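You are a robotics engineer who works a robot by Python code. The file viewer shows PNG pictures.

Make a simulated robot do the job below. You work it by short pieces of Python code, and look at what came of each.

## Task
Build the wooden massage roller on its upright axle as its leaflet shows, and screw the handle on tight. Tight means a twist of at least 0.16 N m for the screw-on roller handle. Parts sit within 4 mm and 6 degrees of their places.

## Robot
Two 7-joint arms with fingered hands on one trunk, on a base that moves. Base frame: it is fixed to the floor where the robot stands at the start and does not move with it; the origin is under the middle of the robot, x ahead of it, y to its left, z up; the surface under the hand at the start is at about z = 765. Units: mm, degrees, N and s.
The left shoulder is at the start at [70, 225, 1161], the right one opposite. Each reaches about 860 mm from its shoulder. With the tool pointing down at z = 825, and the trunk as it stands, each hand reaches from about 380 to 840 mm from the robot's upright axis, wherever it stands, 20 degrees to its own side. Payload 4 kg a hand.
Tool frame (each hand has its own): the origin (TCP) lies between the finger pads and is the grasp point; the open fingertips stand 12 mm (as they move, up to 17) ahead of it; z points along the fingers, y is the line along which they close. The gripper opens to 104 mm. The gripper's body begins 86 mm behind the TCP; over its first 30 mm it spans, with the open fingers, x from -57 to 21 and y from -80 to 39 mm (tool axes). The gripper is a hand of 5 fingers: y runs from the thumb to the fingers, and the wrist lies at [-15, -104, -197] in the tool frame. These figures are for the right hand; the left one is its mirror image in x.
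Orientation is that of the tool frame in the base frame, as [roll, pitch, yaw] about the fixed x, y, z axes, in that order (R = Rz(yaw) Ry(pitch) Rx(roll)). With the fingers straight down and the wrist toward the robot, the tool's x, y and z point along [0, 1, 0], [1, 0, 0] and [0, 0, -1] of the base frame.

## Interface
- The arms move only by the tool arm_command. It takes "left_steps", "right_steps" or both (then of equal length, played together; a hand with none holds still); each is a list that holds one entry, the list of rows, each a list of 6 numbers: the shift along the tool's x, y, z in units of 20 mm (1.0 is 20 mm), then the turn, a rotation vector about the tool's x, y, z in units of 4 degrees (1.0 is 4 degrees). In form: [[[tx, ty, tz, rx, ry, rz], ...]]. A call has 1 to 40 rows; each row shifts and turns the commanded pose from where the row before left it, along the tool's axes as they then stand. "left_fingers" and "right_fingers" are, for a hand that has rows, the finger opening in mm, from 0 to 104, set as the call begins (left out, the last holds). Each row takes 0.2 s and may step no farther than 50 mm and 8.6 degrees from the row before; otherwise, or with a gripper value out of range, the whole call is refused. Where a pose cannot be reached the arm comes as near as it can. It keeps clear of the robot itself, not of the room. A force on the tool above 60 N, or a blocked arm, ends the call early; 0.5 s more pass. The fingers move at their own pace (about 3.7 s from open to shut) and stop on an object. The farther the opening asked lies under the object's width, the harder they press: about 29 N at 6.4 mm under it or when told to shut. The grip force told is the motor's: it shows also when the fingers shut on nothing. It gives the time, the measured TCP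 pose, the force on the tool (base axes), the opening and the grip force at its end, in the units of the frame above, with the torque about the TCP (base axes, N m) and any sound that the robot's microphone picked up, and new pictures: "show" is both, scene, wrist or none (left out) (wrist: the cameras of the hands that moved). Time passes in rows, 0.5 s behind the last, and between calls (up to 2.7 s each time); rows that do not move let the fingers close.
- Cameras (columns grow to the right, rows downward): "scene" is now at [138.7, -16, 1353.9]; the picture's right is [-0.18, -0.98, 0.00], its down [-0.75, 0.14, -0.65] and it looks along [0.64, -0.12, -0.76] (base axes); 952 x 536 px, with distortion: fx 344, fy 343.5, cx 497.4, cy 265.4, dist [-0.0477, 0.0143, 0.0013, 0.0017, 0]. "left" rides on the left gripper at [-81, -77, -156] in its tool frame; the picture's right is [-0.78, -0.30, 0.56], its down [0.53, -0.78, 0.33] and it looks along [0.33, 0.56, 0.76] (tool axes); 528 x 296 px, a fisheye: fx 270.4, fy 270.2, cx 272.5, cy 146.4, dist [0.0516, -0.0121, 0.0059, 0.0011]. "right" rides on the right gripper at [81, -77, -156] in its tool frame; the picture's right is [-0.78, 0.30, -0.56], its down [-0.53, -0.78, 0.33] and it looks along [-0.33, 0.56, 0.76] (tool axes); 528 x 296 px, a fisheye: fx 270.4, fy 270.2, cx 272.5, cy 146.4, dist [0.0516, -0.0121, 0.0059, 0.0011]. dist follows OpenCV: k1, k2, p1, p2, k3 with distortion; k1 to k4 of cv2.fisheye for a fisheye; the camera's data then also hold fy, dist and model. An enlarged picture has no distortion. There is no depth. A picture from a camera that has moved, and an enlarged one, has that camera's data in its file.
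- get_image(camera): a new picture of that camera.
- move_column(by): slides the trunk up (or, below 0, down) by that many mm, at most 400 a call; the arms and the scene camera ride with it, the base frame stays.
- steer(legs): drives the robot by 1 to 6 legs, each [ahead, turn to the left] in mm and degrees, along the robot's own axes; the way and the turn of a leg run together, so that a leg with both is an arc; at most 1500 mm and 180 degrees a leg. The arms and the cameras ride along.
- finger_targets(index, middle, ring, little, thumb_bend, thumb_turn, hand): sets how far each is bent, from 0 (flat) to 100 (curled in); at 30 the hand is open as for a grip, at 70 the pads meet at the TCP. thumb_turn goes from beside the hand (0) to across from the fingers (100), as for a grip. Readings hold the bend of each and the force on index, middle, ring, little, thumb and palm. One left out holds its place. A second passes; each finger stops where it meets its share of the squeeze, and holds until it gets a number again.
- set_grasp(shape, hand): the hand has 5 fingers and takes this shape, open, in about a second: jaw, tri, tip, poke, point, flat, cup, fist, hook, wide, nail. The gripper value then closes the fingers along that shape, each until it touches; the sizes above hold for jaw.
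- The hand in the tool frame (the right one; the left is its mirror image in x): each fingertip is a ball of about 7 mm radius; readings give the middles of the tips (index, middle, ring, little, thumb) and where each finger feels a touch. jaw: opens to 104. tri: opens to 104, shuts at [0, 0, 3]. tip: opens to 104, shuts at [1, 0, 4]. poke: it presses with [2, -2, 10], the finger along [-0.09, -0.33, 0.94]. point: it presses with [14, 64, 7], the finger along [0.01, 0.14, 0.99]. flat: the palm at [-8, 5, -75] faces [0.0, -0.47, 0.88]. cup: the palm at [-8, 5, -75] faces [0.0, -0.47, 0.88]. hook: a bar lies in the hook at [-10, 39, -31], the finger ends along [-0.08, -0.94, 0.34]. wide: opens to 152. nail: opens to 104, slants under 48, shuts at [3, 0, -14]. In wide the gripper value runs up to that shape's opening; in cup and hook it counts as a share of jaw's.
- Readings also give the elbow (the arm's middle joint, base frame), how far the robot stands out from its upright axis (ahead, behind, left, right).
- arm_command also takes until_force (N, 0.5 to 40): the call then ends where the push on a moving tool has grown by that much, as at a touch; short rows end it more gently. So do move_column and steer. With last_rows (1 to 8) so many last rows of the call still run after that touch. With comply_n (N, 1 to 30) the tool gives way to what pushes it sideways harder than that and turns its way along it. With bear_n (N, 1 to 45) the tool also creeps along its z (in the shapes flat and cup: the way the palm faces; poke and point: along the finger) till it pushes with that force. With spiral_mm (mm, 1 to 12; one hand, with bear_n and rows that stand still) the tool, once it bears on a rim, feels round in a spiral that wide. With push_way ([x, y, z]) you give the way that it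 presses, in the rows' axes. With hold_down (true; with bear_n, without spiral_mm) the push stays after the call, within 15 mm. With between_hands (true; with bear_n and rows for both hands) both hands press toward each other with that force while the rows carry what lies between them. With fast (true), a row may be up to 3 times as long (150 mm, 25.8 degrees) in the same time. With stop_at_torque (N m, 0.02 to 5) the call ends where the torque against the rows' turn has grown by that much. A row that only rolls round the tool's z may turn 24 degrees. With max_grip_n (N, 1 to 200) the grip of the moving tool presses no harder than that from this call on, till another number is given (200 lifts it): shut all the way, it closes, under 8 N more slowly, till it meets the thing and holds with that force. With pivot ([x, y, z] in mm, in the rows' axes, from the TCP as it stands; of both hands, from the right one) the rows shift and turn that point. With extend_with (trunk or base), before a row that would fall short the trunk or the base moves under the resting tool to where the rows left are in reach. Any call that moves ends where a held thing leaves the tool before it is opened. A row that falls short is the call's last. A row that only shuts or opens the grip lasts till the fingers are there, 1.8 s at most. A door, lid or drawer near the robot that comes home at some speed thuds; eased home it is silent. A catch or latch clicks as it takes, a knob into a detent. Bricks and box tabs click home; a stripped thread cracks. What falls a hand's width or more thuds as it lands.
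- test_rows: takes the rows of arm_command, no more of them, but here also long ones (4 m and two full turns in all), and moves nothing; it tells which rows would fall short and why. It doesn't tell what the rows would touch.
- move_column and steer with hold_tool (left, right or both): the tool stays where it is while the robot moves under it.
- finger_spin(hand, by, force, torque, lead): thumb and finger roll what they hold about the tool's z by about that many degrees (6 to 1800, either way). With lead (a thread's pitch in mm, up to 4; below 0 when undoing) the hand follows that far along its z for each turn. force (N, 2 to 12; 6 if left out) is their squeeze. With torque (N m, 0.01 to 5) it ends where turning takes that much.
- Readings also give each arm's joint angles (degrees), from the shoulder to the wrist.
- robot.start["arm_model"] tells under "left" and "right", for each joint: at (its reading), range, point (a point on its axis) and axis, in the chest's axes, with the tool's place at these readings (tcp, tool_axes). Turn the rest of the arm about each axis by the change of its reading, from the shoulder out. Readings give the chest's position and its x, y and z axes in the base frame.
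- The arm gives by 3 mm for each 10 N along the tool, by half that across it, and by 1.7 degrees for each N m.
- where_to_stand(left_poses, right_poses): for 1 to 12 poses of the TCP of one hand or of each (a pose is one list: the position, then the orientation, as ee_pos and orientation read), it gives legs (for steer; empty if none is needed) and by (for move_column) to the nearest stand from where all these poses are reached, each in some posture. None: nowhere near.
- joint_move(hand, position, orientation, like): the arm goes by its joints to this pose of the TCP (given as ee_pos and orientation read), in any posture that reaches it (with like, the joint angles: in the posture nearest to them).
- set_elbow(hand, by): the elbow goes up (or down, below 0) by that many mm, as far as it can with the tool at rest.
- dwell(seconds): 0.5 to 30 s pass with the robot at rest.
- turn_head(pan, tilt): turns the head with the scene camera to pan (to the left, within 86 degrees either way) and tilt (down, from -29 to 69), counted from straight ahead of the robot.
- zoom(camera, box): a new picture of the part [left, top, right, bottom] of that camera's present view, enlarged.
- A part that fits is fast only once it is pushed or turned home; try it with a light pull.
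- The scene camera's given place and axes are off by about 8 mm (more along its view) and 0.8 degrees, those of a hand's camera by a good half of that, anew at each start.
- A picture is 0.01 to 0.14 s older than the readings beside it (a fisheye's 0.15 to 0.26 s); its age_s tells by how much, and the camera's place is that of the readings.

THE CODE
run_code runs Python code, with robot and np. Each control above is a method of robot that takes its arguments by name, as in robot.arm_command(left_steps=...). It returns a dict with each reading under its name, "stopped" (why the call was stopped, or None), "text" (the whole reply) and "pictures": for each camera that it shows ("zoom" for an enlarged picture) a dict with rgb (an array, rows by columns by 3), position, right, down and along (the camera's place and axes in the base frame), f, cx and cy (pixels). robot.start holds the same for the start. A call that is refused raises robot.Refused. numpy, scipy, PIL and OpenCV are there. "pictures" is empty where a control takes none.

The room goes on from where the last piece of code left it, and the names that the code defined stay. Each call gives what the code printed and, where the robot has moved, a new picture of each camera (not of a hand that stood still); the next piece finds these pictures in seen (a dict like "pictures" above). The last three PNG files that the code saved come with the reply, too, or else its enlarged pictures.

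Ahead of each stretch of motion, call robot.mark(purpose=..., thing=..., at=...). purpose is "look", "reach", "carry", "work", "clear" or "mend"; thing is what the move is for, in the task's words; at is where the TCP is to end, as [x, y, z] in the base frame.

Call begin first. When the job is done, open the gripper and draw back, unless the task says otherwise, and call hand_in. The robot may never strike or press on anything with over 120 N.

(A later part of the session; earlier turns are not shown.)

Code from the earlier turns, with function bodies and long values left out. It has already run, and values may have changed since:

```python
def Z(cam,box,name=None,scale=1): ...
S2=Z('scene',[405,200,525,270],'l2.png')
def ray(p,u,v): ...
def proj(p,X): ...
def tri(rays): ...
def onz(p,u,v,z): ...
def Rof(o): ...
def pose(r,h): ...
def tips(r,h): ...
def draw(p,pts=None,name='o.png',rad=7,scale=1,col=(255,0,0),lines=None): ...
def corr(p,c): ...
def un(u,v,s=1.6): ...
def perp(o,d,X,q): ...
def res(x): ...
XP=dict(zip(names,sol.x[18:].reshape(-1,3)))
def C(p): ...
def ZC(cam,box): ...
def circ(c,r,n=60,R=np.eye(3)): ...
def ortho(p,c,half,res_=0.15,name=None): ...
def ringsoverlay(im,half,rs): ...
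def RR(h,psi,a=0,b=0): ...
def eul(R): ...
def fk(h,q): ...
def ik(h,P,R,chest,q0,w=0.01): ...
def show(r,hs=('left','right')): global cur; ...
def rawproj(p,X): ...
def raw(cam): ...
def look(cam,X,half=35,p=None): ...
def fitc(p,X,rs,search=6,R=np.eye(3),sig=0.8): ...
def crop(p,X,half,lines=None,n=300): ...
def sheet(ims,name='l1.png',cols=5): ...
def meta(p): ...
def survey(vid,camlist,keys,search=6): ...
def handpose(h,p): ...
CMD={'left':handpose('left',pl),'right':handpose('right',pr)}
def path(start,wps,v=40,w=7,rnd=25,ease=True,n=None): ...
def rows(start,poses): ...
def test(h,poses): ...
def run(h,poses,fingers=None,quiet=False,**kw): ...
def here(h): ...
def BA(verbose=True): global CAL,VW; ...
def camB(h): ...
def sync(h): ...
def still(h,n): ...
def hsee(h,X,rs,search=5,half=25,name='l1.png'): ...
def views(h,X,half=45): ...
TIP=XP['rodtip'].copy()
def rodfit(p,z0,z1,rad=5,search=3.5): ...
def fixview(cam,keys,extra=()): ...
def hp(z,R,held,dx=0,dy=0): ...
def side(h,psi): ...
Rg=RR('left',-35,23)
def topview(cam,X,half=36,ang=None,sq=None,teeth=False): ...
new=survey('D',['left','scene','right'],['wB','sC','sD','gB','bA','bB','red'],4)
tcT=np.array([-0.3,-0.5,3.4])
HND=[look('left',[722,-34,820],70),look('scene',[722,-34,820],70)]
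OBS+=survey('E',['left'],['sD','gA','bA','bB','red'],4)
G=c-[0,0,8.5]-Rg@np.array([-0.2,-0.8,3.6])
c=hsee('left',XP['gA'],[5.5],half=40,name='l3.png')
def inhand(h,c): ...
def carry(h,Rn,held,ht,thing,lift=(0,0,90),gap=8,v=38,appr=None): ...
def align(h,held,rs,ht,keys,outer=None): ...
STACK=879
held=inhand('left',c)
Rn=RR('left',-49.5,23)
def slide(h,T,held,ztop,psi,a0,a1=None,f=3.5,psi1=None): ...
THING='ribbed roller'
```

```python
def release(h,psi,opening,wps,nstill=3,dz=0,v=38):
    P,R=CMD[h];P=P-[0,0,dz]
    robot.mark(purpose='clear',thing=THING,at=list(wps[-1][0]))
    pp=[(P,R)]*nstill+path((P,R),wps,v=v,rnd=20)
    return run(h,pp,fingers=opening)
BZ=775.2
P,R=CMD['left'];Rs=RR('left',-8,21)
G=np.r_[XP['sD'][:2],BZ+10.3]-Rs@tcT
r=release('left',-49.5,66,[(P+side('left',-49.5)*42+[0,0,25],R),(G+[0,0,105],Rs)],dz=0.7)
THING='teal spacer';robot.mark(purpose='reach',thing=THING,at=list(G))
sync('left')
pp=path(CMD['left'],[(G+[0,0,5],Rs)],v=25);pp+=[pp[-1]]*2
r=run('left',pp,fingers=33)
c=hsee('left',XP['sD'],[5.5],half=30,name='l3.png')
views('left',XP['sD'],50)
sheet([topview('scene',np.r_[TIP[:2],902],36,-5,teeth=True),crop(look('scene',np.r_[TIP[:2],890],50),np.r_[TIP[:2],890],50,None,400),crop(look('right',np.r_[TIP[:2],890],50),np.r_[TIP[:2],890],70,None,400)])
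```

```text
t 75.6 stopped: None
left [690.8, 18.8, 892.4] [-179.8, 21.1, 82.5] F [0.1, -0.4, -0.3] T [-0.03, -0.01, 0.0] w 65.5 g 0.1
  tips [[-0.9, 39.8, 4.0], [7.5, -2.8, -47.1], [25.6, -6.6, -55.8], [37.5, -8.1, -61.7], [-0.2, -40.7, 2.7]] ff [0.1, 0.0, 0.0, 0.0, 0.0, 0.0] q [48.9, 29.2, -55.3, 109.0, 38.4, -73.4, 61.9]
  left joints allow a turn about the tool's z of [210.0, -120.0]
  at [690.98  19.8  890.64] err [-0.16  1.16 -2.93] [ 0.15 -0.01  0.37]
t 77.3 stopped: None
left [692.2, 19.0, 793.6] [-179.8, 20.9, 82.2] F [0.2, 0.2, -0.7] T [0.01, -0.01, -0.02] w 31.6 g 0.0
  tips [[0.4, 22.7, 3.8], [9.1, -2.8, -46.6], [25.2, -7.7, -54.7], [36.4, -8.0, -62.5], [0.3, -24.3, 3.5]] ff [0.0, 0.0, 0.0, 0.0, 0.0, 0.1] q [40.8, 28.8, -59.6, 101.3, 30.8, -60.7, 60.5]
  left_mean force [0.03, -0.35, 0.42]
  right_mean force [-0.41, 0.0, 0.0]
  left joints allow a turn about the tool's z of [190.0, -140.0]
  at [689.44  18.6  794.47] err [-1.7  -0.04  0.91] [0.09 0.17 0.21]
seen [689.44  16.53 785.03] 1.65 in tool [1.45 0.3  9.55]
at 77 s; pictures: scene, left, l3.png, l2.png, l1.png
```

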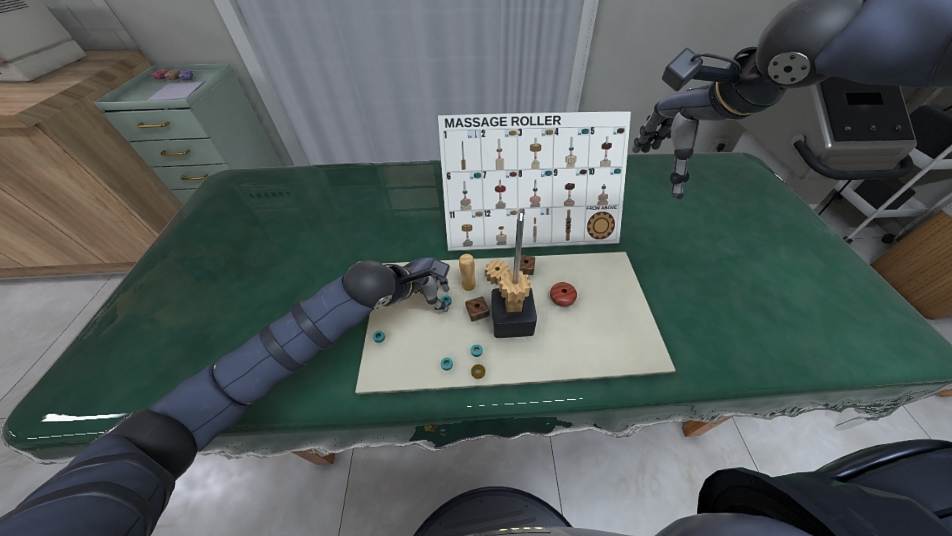

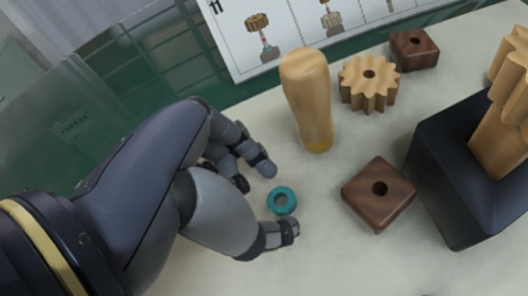

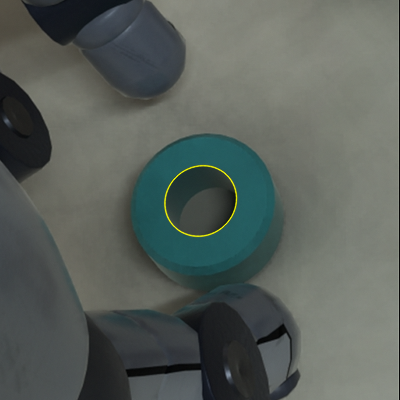

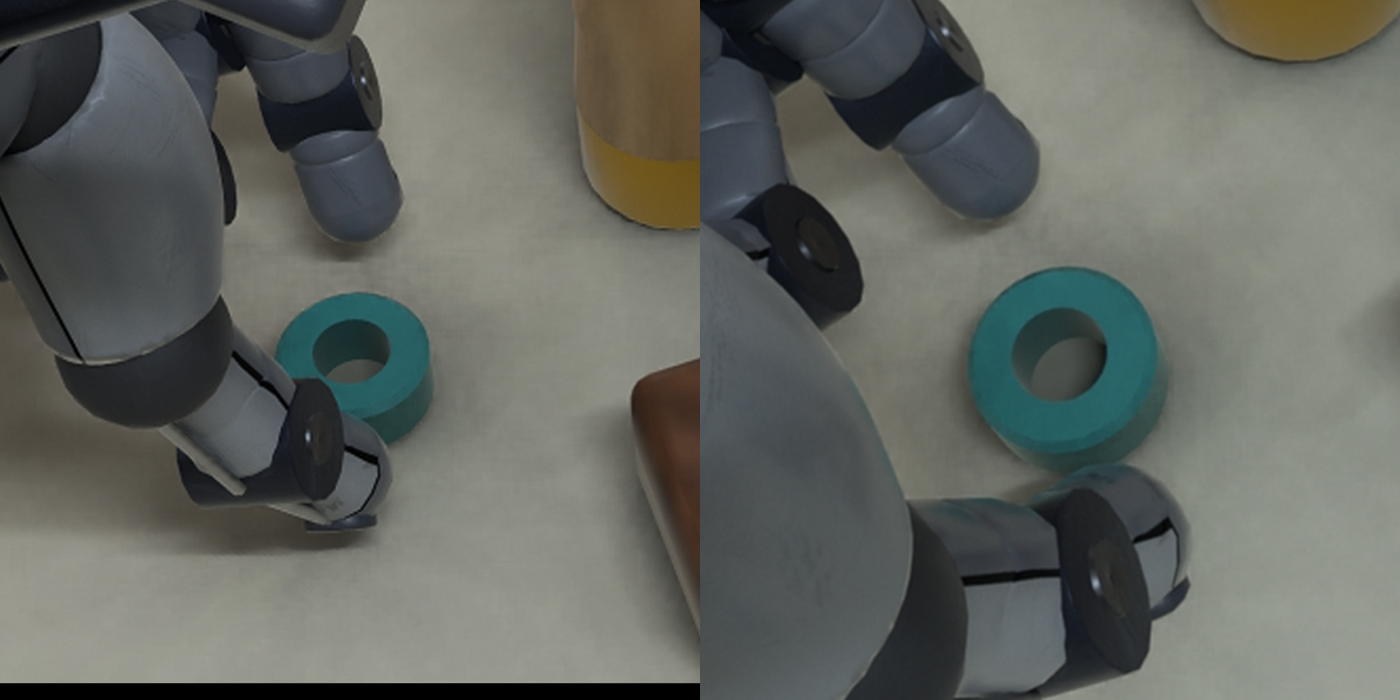

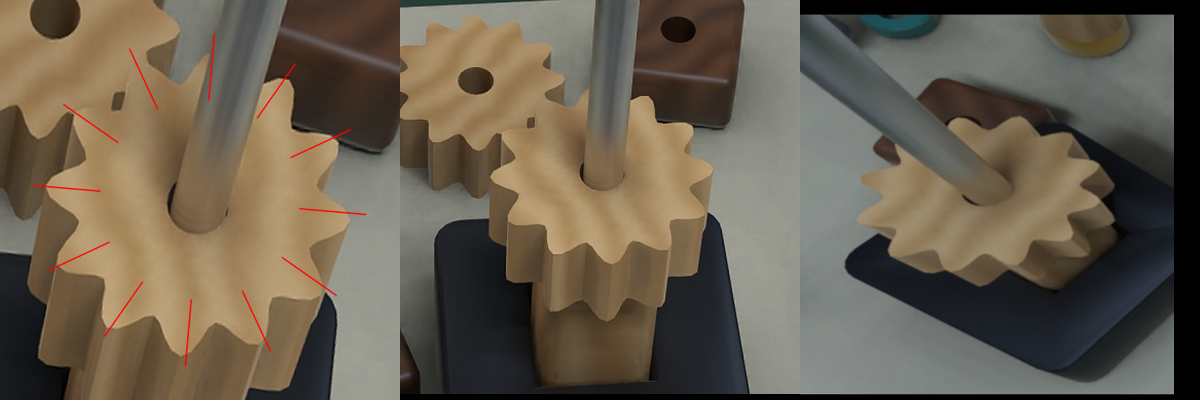

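```python
def pinch(h,c,R,tc,zc,grip=6):
    G=np.r_[c[:2],zc]-R@tc;P=CMD[h][0]
    z0=max(G[2]+2.5,P[2]-2.5)
    pp=[(np.r_[G[:2],z],R) for z in np.arange(z0,G[2]-4.5,-1.5)]
    r=run(h,pp,until_force=2.5);sync(h)
    r=run(h,still(h,6),fingers=0,bear_n=3,max_grip_n=grip,push_way=[float(x) for x in R.T@[0,0,-1]]);sync(h)
    return r
r=pinch('left',c,Rs,np.array([0.1,-0.8,3.6]),BZ+10)
c=hsee('left',XP['sD'],[5.5],half=30,name='l3.png')
views('left',XP['sD'],40)
```

```text
t 78.7 stopped: stopped in row 4 (left hand): the force on the tool changed by as much as was asked; the commanded pose now lies on the row's line, as far along as the tool got
left [691.7, 18.3, 789.0] [-179.8, 20.9, 82.2] F [0.4, -0.3, 0.3] T [-0.01, 0.01, -0.01] w 34.1 g 0.1
  tips [[0.0, 24.0, 3.7], [8.1, -4.4, -47.3], [25.2, -7.7, -54.7], [36.4, -8.0, -62.5], [0.3, -24.3, 3.5]] ff [0.0, 0.0, 0.0, 0.0, 0.0, 0.0] q [40.5, 28.5, -59.7, 100.6, 30.5, -60.2, 60.3]
  left joints allow a turn about the tool's z of [190.0, -140.0]
  stopped in row 4 (left hand) the force on the tool changed by as much as was asked; the commanded pose now lies on the row's line, as far along as the tool got
  at [691.91  17.44 789.51] err [ 1.51 -0.16  5.04] [0.07 0.21 0.29]
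t 81.5 stopped: None
left [691.1, 18.5, 789.2] [-179.8, 20.9, 82.3] F [-0.6, 0.4, 2.8] T [0.02, 0.08, -0.03] w 18.1 g 5.9
  tips [[-0.5, 12.8, 4.1], [8.6, -1.7, -59.3], [24.4, -4.4, -66.4], [36.9, -5.9, -71.8], [-0.6, -18.2, 3.2]] ff [5.8, 0.0, 0.1, 0.1, 8.3, 0.0] q [40.4, 28.6, -59.6, 100.5, 30.5, -60.1, 60.2]
  left_mean force [-0.24, 0.13, 3.09]
  left_touch [[-0.4, 8.9, 3.8], None, None, None, [1.0, -14.8, 6.0]]
  right_mean force [-0.07, 0.0, -0.29]
  left joints allow a turn about the tool's z of [40.0, -140.0]
  at [691.43  19.57 788.47] err [-0.38  1.71 -0.79] [0.07 0.17 0.31]
seen [690.89  18.03 785.03] 1.58 in tool [-0.27 -0.31  3.78]
at 82 s; pictures: scene, left, l3.png, l2.png
```

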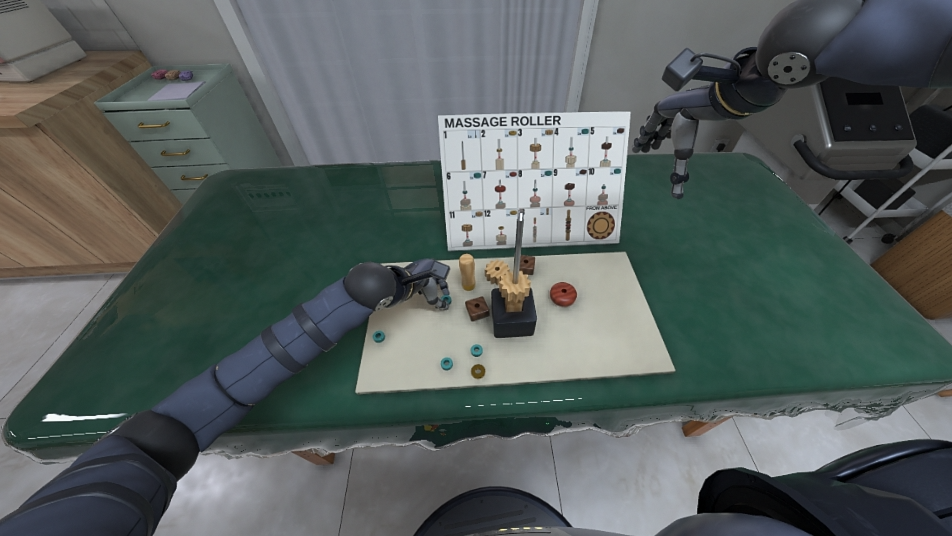

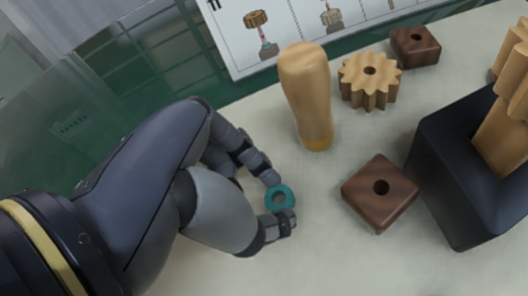

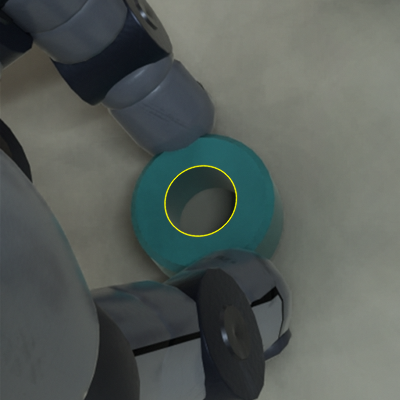

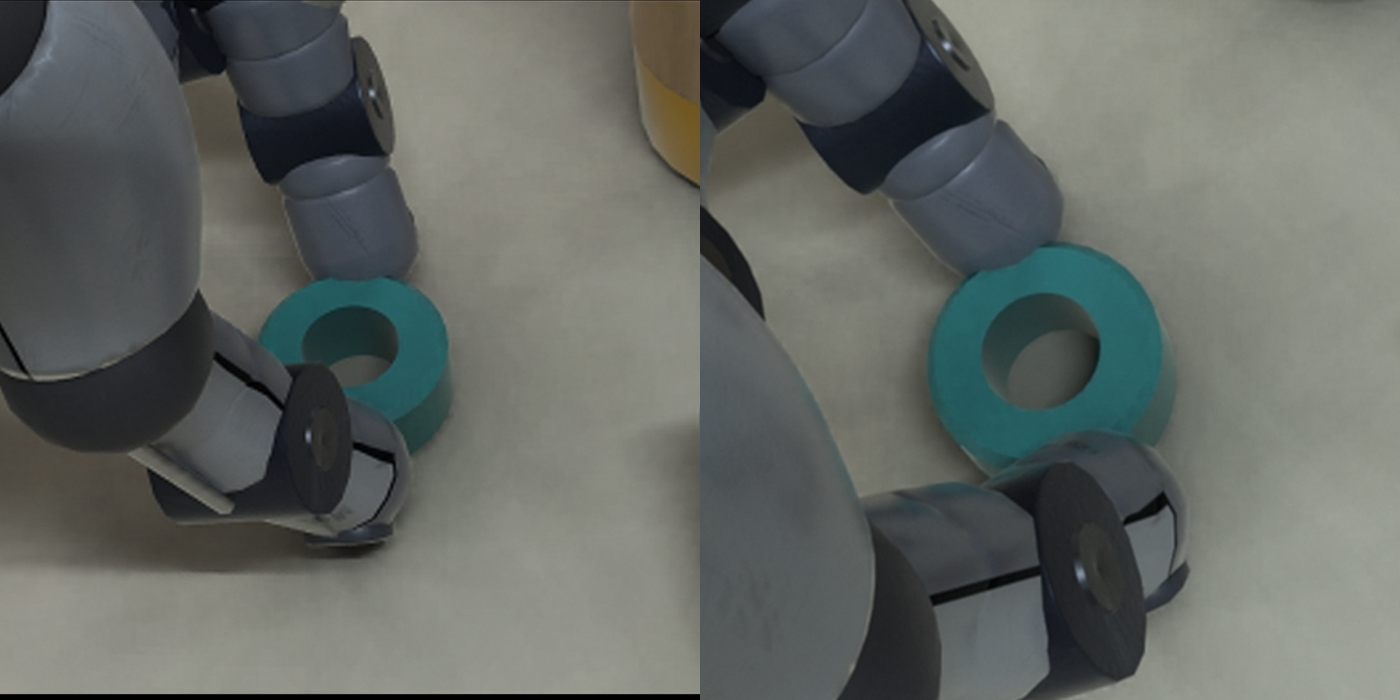

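```python
held=inhand('left',c)+[0,-0.3,-0.3];Rn=RR('left',-50,21);STACK=901
r=carry('left',Rn,held,10,THING,lift=(-3,0,100))
if r and not r['stopped']: T,off=align('left',held,[5.5],10,['red','bA'],11)
```

```text
t 85.2 stopped: None
left [628.5, -113.3, 1082.2] [179.9, 21.0, 40.2] F [0.2, -0.1, -0.3] T [0.04, -0.01, 0.01] w 17.7 g 6.0
  tips [[-0.5, 12.8, 4.1], [8.6, -1.7, -59.3], [24.4, -4.4, -66.4], [36.9, -5.9, -71.8], [0.4, -17.3, 2.9]] ff [5.5, 0.0, 0.0, 0.0, 5.1, 0.0] q [74.9, 9.5, -52.1, 94.5, 75.1, -83.4, 32.4]
  left_mean force [-0.13, -0.43, -0.12]
  left_touch [[0.4, 9.1, 4.1], None, None, None, [-0.2, -12.8, 4.6]]
  right_mean force [0.09, -0.04, 0.23]
  left joints allow a turn about the tool's z of [100.0, -130.0]
  at [ 626.42 -112.39 1082.72] err [-0.47 -2.38 -1.9 ] [-0.12 -0.03  0.18]
left red [-0.75 -0.05  0.  ] 1.88
left bA [-0.8  -0.05  0.  ] 1.85
view corr [-0.42 -0.09  0.14  0.01 -0.03  0.02] 0.27991603467532544
hand [-0.67 -2.14 16.1 ] 1.45 scene [-0.42 -2.39 16.1 ] 1.6
tri [ 0.06 -2.38 15.68] [0.1, 0.1]
rod lat [0.58 0.81 0.  ] -0.5 [0.26 0.96 0.  ] -0.0 lateral offset [ 1.14 -2.82]
at 85 s; pictures: scene, left, l1.png
```

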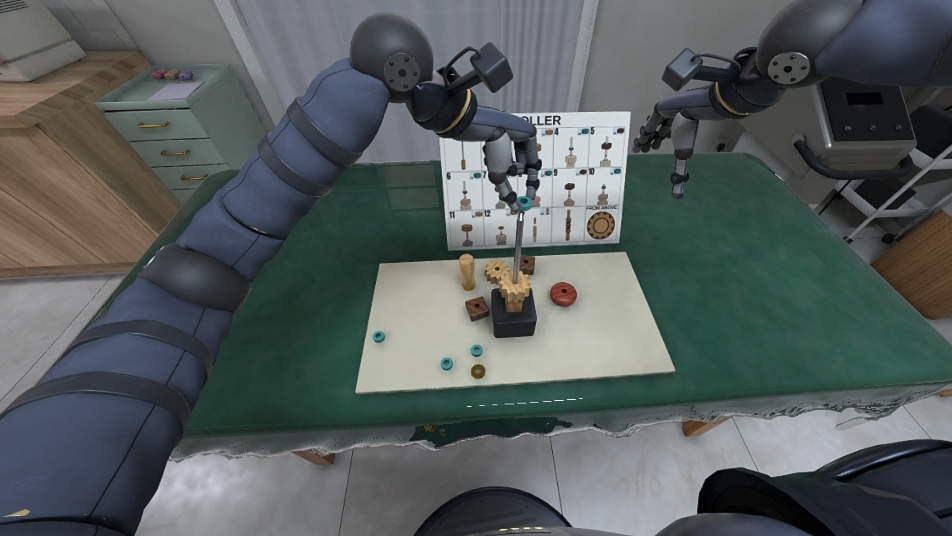

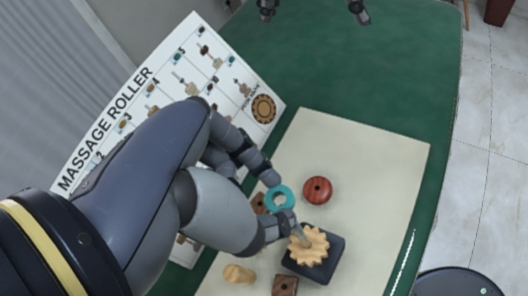

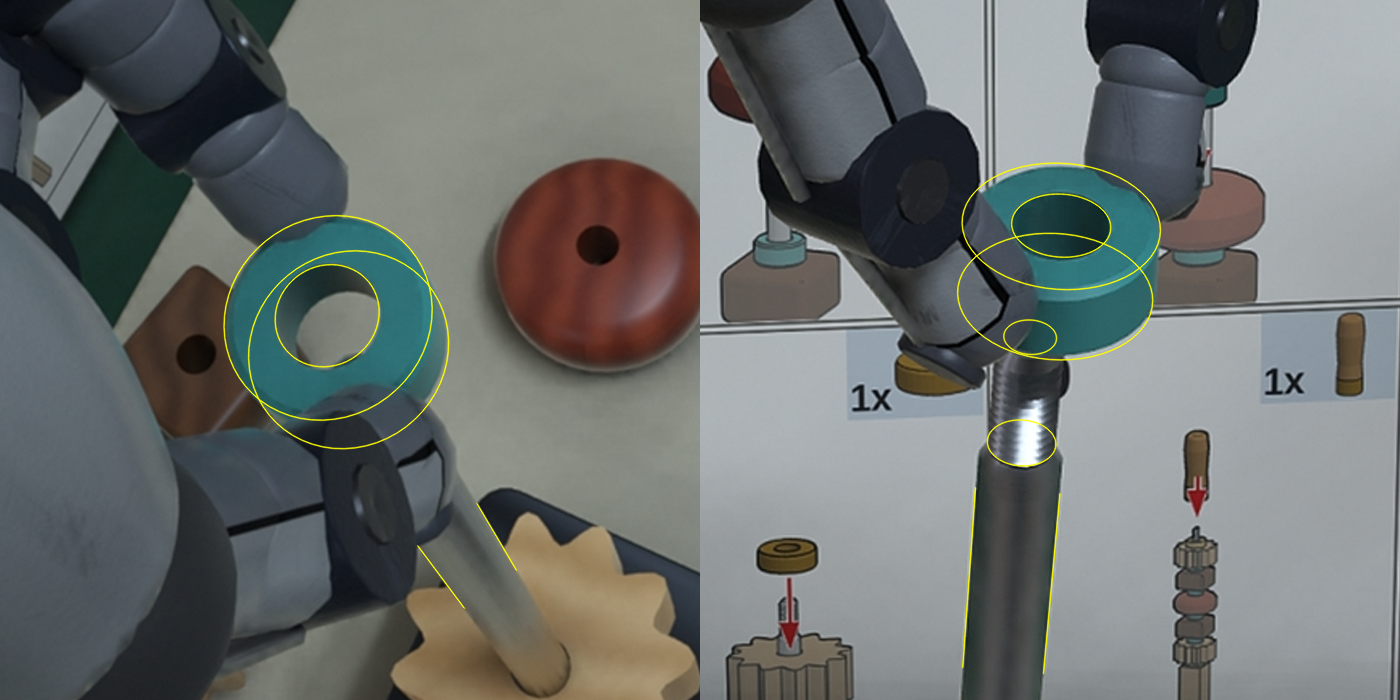

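```python
r=slide('left',TIP+[0.3,-2.5,15.7],held,912,-50,21,23,f=3)
views('left',np.r_[TIP[:2],915],50)
# geometry near the first block, from pictures already taken
hc=np.array([722,-34,775.]);ims=[]
for p in HND:
    c1,_,s=fitc(p,np.array([721,-33,775.3]),[14],4);print(c1,s)
for p in HND+[S2]:
    ims.append(crop(p,hc+[0,0,45],62,[circ(hc,14),circ(hc+[0,0,16],14),circ(hc+[0,0,75],15),circ(hc+[0,0,90],10)],470))
sheet(ims)
```

```text
t 92.8 stopped: None
left [628.6, -110.1, 915.8] [-179.5, 22.9, 40.4] F [-0.4, -0.4, 1.0] T [0.01, 0.03, 0.02] w 17.7 g 5.9
  tips [[-0.5, 12.8, 4.1], [8.6, -1.7, -59.3], [24.4, -4.4, -66.4], [36.9, -5.9, -71.8], [0.4, -17.3, 2.9]] ff [5.8, 0.0, 0.0, 0.0, 5.6, 0.1] q [57.1, 14.4, -59.9, 95.3, 65.9, -69.1, 24.3]
  left_touch [[0.1, 9.1, 3.8], None, None, None, [0.2, -12.8, 4.1]]
  left joints allow a turn about the tool's z of [110.0, -150.0]
  at [ 627.48 -109.29  915.  ] err [ 0.5   0.65 -0.1 ] [0.36 0.19 0.17]
part top now [ 625.84 -109.84  911.9 ]
[725.  -32.6 775.3] 0.5434202107412153
[724.55 -33.4  775.3 ] 0.6264741531804483
at 93 s; pictures: scene, left, l2.png, l1.png
```

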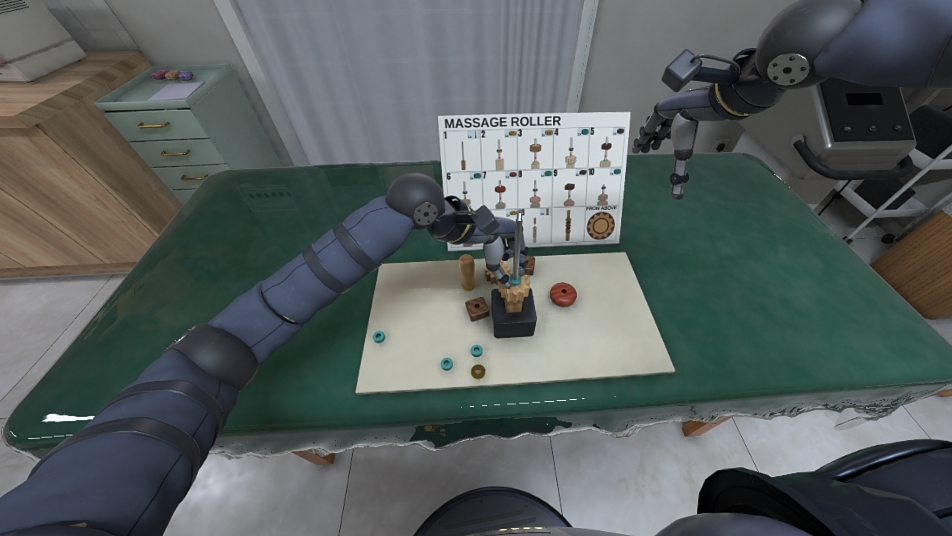

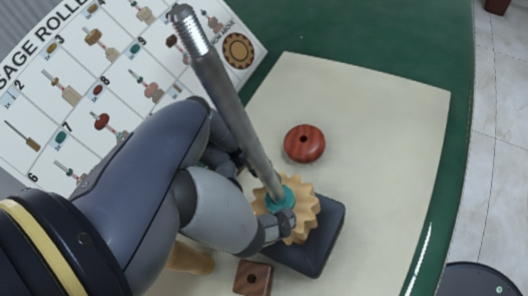

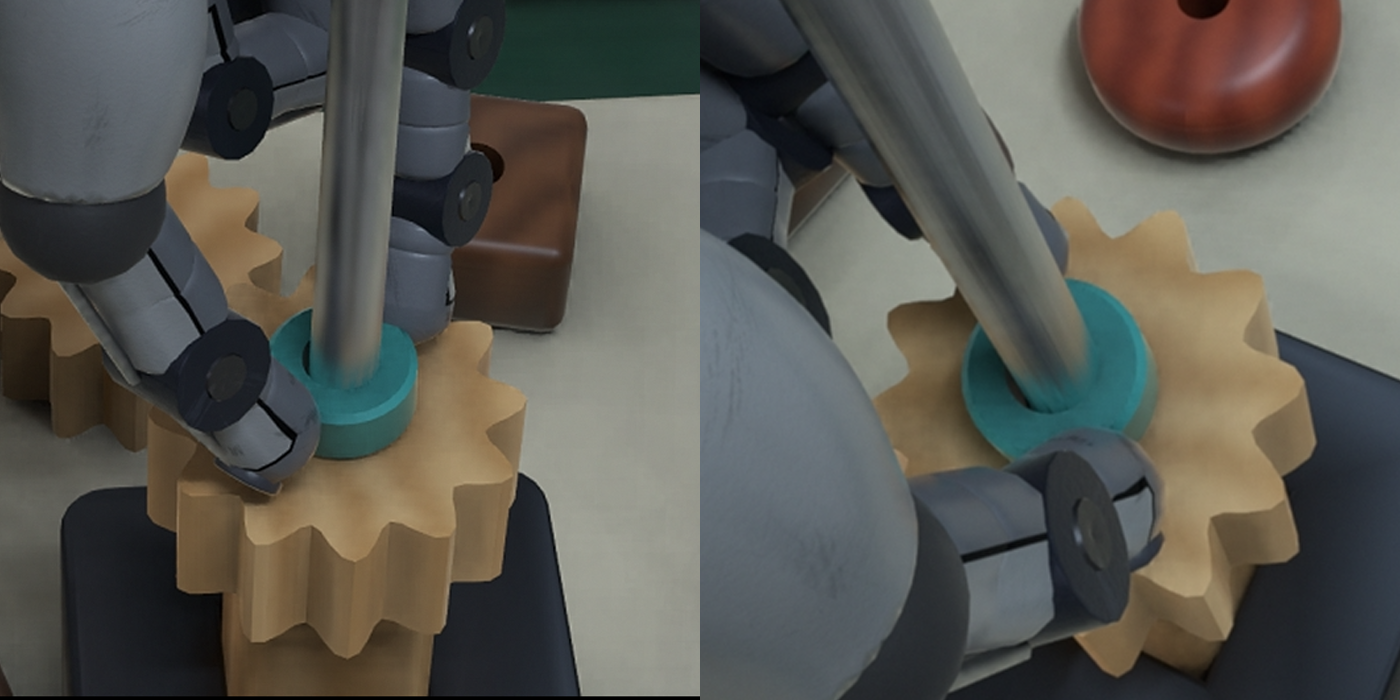

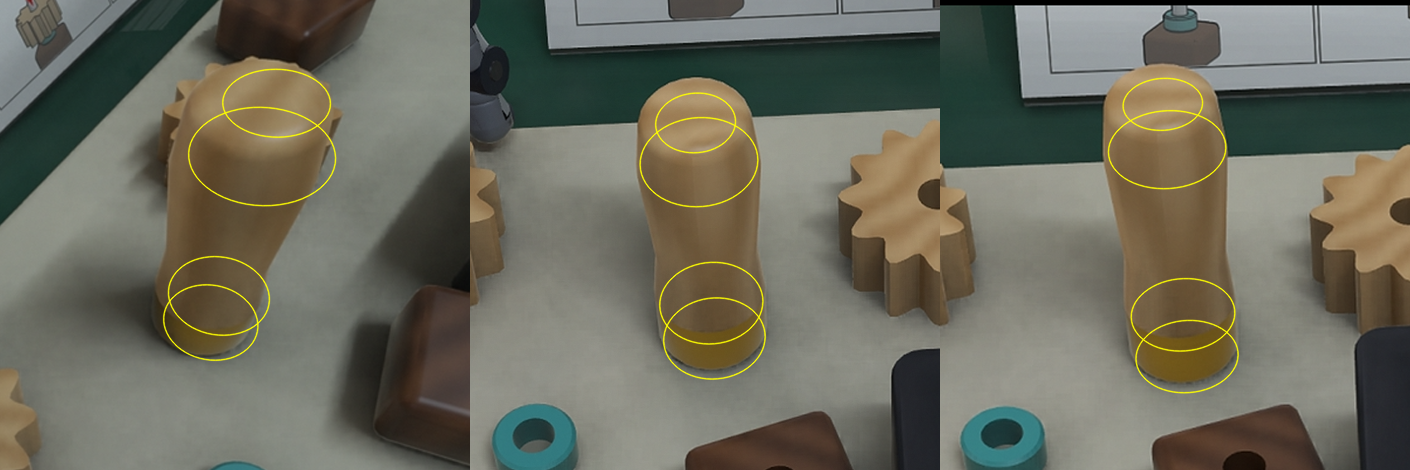

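```python
P,R=CMD['left'];Rb=RR('left',12,25)
G=XP['bA']-[0,0,8.5]-Rb@np.array([-0.2,-0.8,3.6])
r=release('left',-50,52,[(P+side('left',-50)*38+[0,0,18],R),(G+[-2,4,125],Rb)],nstill=2,dz=-0.5)
THING='dark square block';robot.mark(purpose='reach',thing=THING,at=list(G))
sync('left')
pp=path(CMD['left'],[(G+[-1,0,25],Rb)],v=28)
r=run('left',pp)
views('left',XP['bA']+[20,0,30],80)
```

```text
t 97.1 stopped: None
left [655.2, -36.4, 920.3] [-179.7, 24.9, 102.3] F [0.1, -0.9, 0.3] T [-0.02, -0.01, 0.02] w 52.6 g 0.0
  tips [[-0.8, 33.1, 4.5], [8.9, -2.9, -46.7], [25.4, -6.5, -55.8], [35.7, -8.9, -61.9], [0.3, -33.4, 2.4]] ff [0.1, 0.1, 0.1, 0.0, 0.0, 0.0] q [48.3, 17.1, -59.0, 116.2, 19.9, -93.8, 89.2]
  left joints allow a turn about the tool's z of [80.0, -80.0]
  at [654.55 -36.45 919.39] err [0.6  1.59 0.65] [0.12 0.31 0.28]
t 98.8 stopped: None
left [653.8, -40.8, 817.4] [-179.7, 24.9, 102.2] F [-0.2, 0.2, -0.4] T [0.03, 0.01, 0.0] w 52.6 g 0.0
  tips [[-0.8, 33.1, 4.5], [8.9, -2.9, -46.7], [25.4, -6.5, -55.8], [35.7, -8.9, -61.9], [0.3, -33.4, 2.4]] ff [0.1, 0.0, 0.0, 0.0, 0.1, 0.0] q [40.3, 19.3, -66.2, 109.0, 10.7, -79.8, 92.3]
  left joints allow a turn about the tool's z of [360.0, -90.0]
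  at [653.98 -42.4  817.35] err [-0.97 -0.37 -1.39] [0.13 0.27 0.06]
at 99 s; pictures: scene, left, l2.png
```

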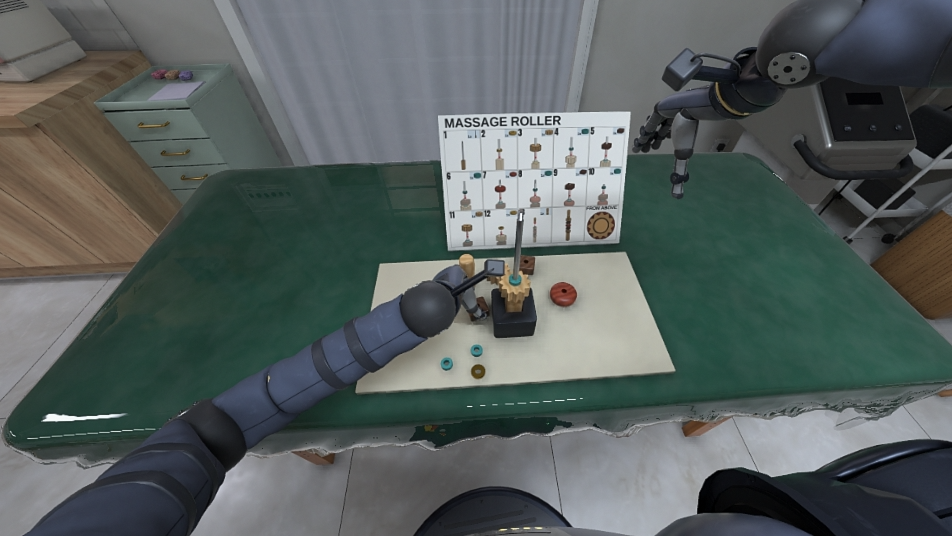

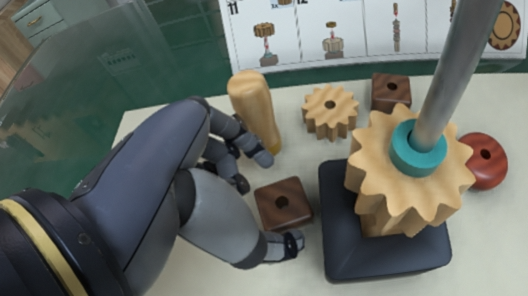

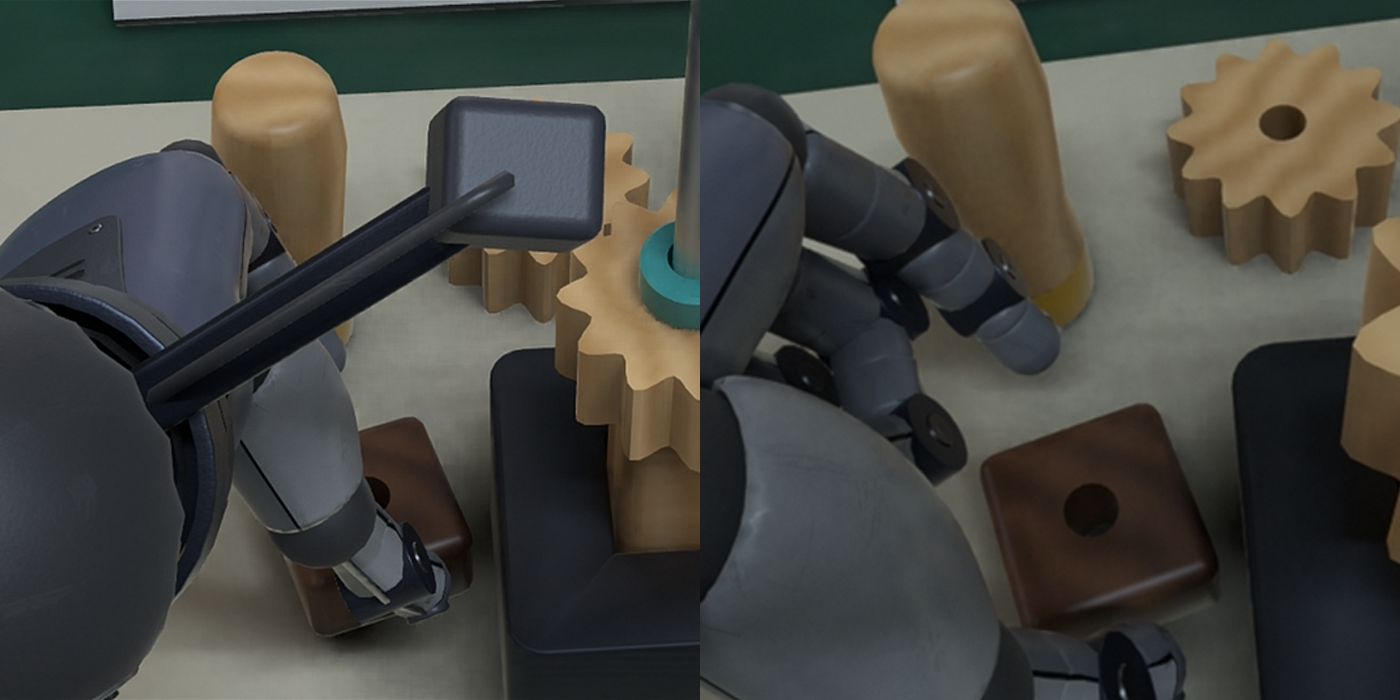

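```python
c=hsee('left',XP['bA'],[5.5],half=40,name='l3.png')
tcB=np.array([-0.2,-0.8,3.6])
G=c-[0,0,8.5]-Rb@tcB
pp=path(CMD['left'],[(G,Rb)],v=14);pp+=[pp[-1]]
r=run('left',pp)
c=hsee('left',XP['bA'],[5.5],half=40,name='l3.png')
G=c-[0,0,8.5]-Rb@tcB;print(G-CMD['left'][0])
r=run('left',[(G,Rb)]*5,fingers=0,max_grip_n=8)
c=hsee('left',XP['bA'],[5.5],half=40,name='l3.png')
sheet([topview('left',c,40,12,20)])
```

```text
seen [655.67 -44.82 799.05] 1.79 in tool [ 5.21  1.22 17.74]
t 99.8 stopped: None
left [653.7, -44.5, 796.3] [-179.7, 24.9, 102.2] F [-0.1, -0.1, -0.3] T [0.0, 0.0, 0.02] w 52.6 g 0.2
  tips [[-0.8, 33.1, 4.5], [8.9, -2.9, -46.7], [25.4, -6.5, -55.8], [35.7, -8.9, -61.9], [0.3, -33.4, 2.4]] ff [0.0, 0.1, 0.0, 0.0, 0.0, 0.0] q [38.6, 18.9, -67.0, 106.1, 8.6, -76.4, 92.5]
  left joints allow a turn about the tool's z of [360.0, -100.0]
  at [655.89 -43.59 795.25] err [-0.2  -0.6   1.52] [0.1  0.25 0.15]
seen [654.82 -44.72 799.05] 1.67 in tool [-2.39 -1.3  -3.07]
[-0.65  0.7  -1.52]
t 101.3 stopped: None
left [654.1, -43.0, 794.0] [-179.7, 24.8, 102.2] F [1.3, -0.6, -0.2] T [0.05, 0.0, -0.02] w 35.2 g 7.9
  tips [[-0.7, 22.3, 3.8], [8.7, -3.8, -51.5], [25.6, -6.4, -59.7], [35.5, -7.8, -66.1], [0.2, -27.2, 3.4]] ff [7.1, 0.1, 0.0, 0.1, 7.1, 0.0] q [38.3, 19.2, -67.0, 106.2, 8.4, -76.3, 92.6]
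  left_mean force [0.06, -0.05, -0.05]
  left_touch [[0.0, 18.9, 4.8], None, None, None, [-0.1, -21.5, 3.1]]
  right_mean force [-0.1, 0.05, 0.0]
  left joints allow a turn about the tool's z of [360.0, -100.0]
  at [654.22 -41.52 793.71] err [-1.02  1.36 -0.03] [0.1  0.29 0.27]
seen [655.17 -42.17 799.05] 1.73 in tool [-3.    0.76 -4.51]
at 101 s; pictures: scene, left, l3.png, l1.png
```

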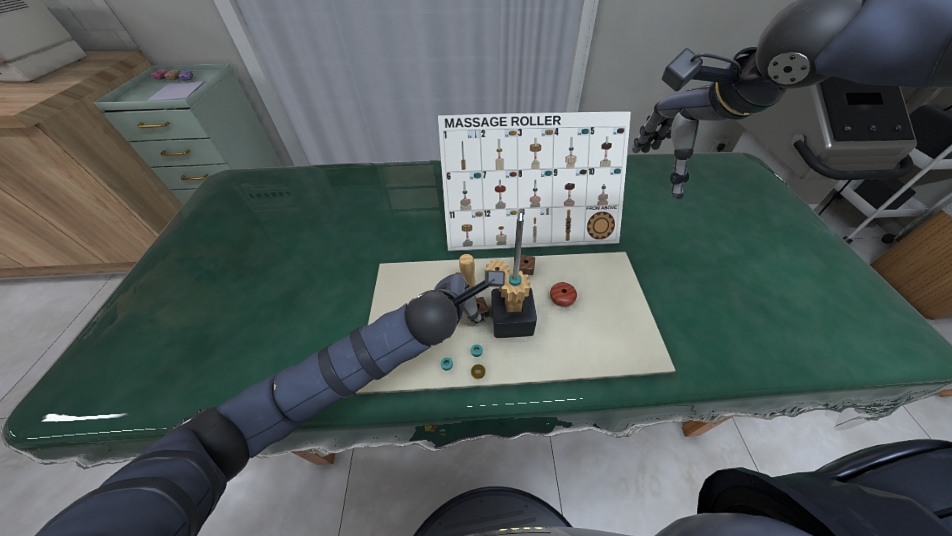

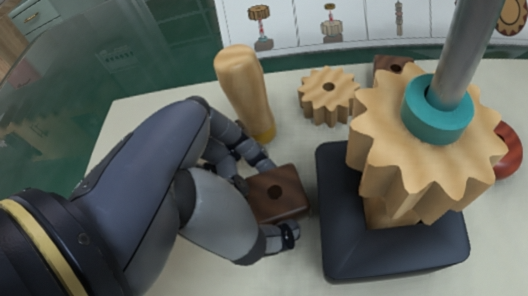

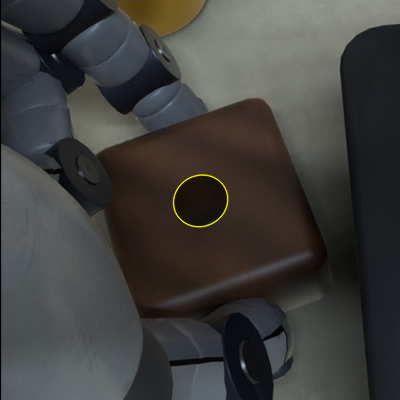

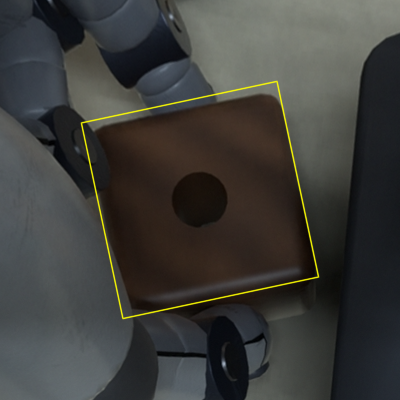

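```python
held=inhand('left',c);Rn=RR('left',-5,25);STACK=911
r=carry('left',Rn,held,24,THING,lift=(-2,10,110))
if r and not r['stopped']: T,off=align('left',held,[5.5],24,['red','bB','gB'],20)
```

```text
t 104.9 stopped: None
left [628.5, -111.0, 1089.7] [-179.9, 24.9, 85.3] F [-0.1, 0.6, -0.3] T [-0.02, -0.03, -0.03] w 34.9 g 8.0
  tips [[-0.7, 22.3, 3.8], [9.4, -2.2, -58.2], [24.8, -5.6, -65.0], [36.5, -5.1, -70.5], [0.2, -27.2, 3.4]] ff [7.2, 0.1, 0.0, 0.0, 7.2, 0.1] q [79.4, 9.7, -60.3, 109.6, 51.0, -94.9, 88.6]
  left_mean force [0.1, -0.5, -0.51]
  left_touch [[-0.1, 18.7, 4.4], None, None, None, [0.8, -20.9, 2.8]]
  right_mean force [0.33, -0.48, -0.1]
  left joints allow a turn about the tool's z of [230.0, -130.0]
  at [ 628.22 -110.46 1089.46] err [ 3.55 -0.83 -0.65] [ 0.27 -0.08  0.25]
left red [0.25 2.4  0.  ] 1.81
left bB [0.05 2.4  0.  ] 1.03
left gB [ 2.4  -4.45  0.  ] 0.35
view corr [ 1.16 -0.49 -0.25  0.03  0.1  -0.04] 2.366205972763487
hand [ 3.55 -0.66 31.35] 1.36 scene [ 3.95 -2.61 31.35] 1.35
tri [ 3.08 -2.31 32.05] [0.1, 0.1]
rod lat [-0.02  1.    0.  ] -1.75 [0.26 0.96 0.  ] 0.2 lateral offset [-9.63  0.89]
at 105 s; pictures: scene, left, l1.png
```

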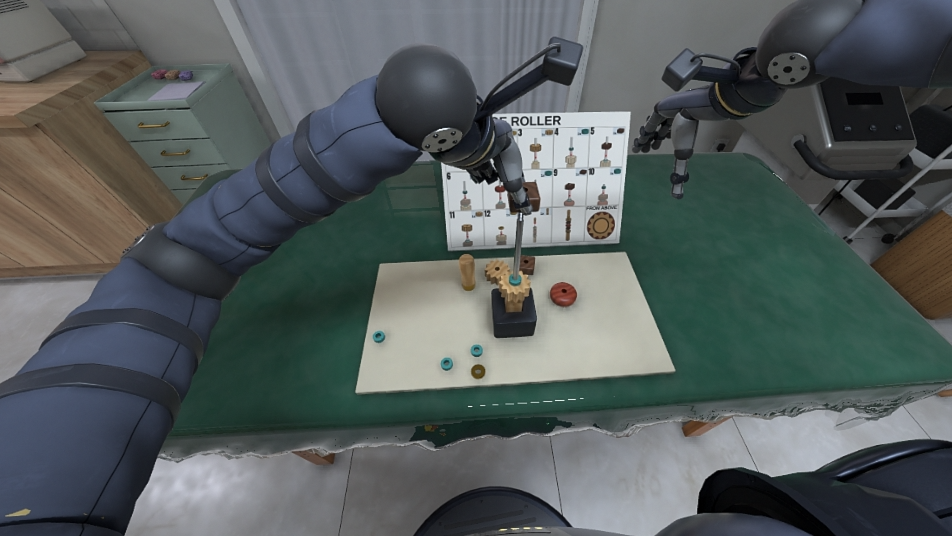

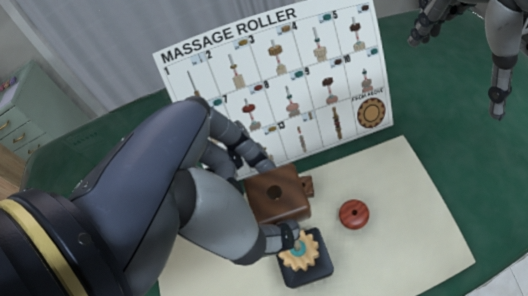

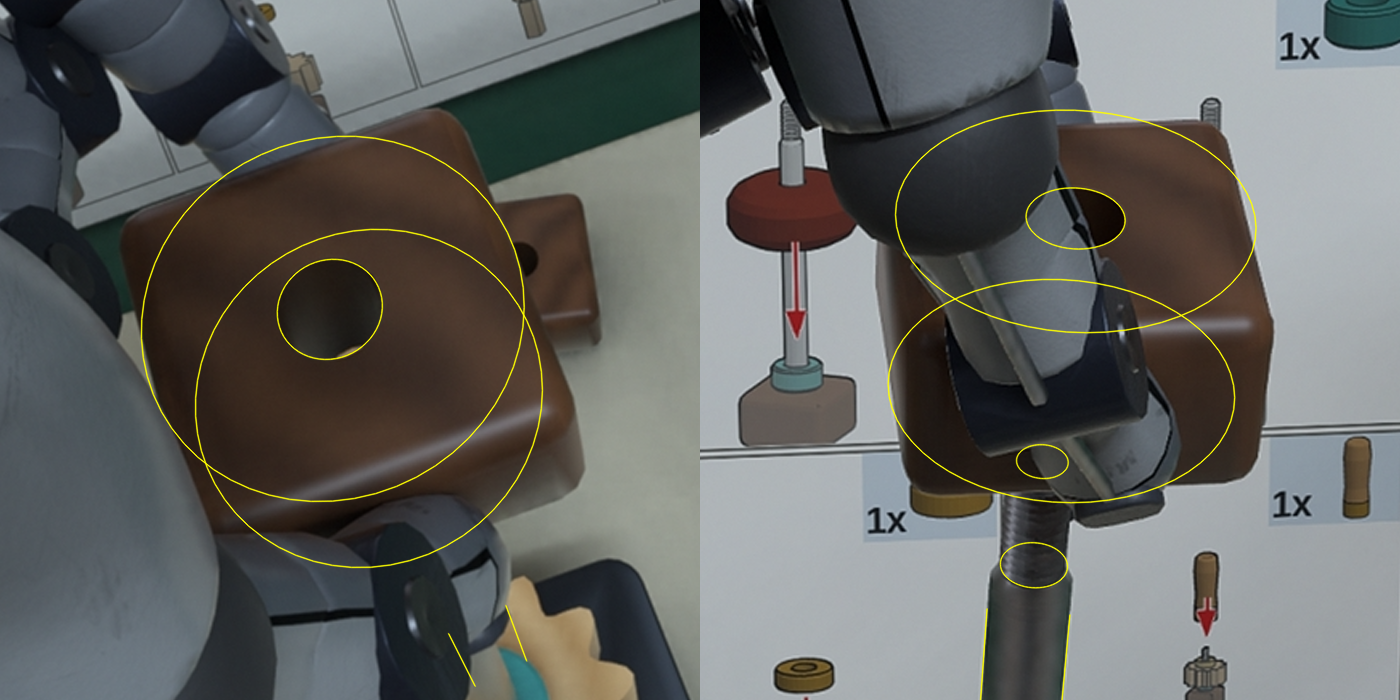

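```python
r=slide('left',TIP+[3.1,-2.5,32],held,935,-5,25)
views('left',np.r_[TIP[:2],930],55)
```

```text
t 112.2 stopped: None
left [624.4, -110.3, 929.1] [-179.9, 25.0, 85.3] F [1.0, 0.3, 1.3] T [-0.02, -0.02, 0.01] w 35.9 g 8.1
  tips [[-0.3, 23.7, 3.6], [9.4, -2.2, -58.2], [25.0, -4.1, -65.8], [36.5, -5.1, -70.5], [-0.4, -26.3, 2.8]] ff [8.4, 0.0, 0.1, 0.1, 7.0, 0.0] q [64.3, 15.6, -75.0, 112.6, 33.6, -80.5, 92.4]
  left_touch [[0.1, 19.1, 4.9], None, None, None, [-0.5, -21.2, 2.9]]
  left joints allow a turn about the tool's z of [60.0, -100.0]
  at [ 623.03 -109.97  929.02] err [-1.63 -0.35 -0.63] [ 0.16 -0.06  0.19]
part top now [ 623.71 -110.86  934.37]
at 112 s; pictures: scene, left, l2.png
```

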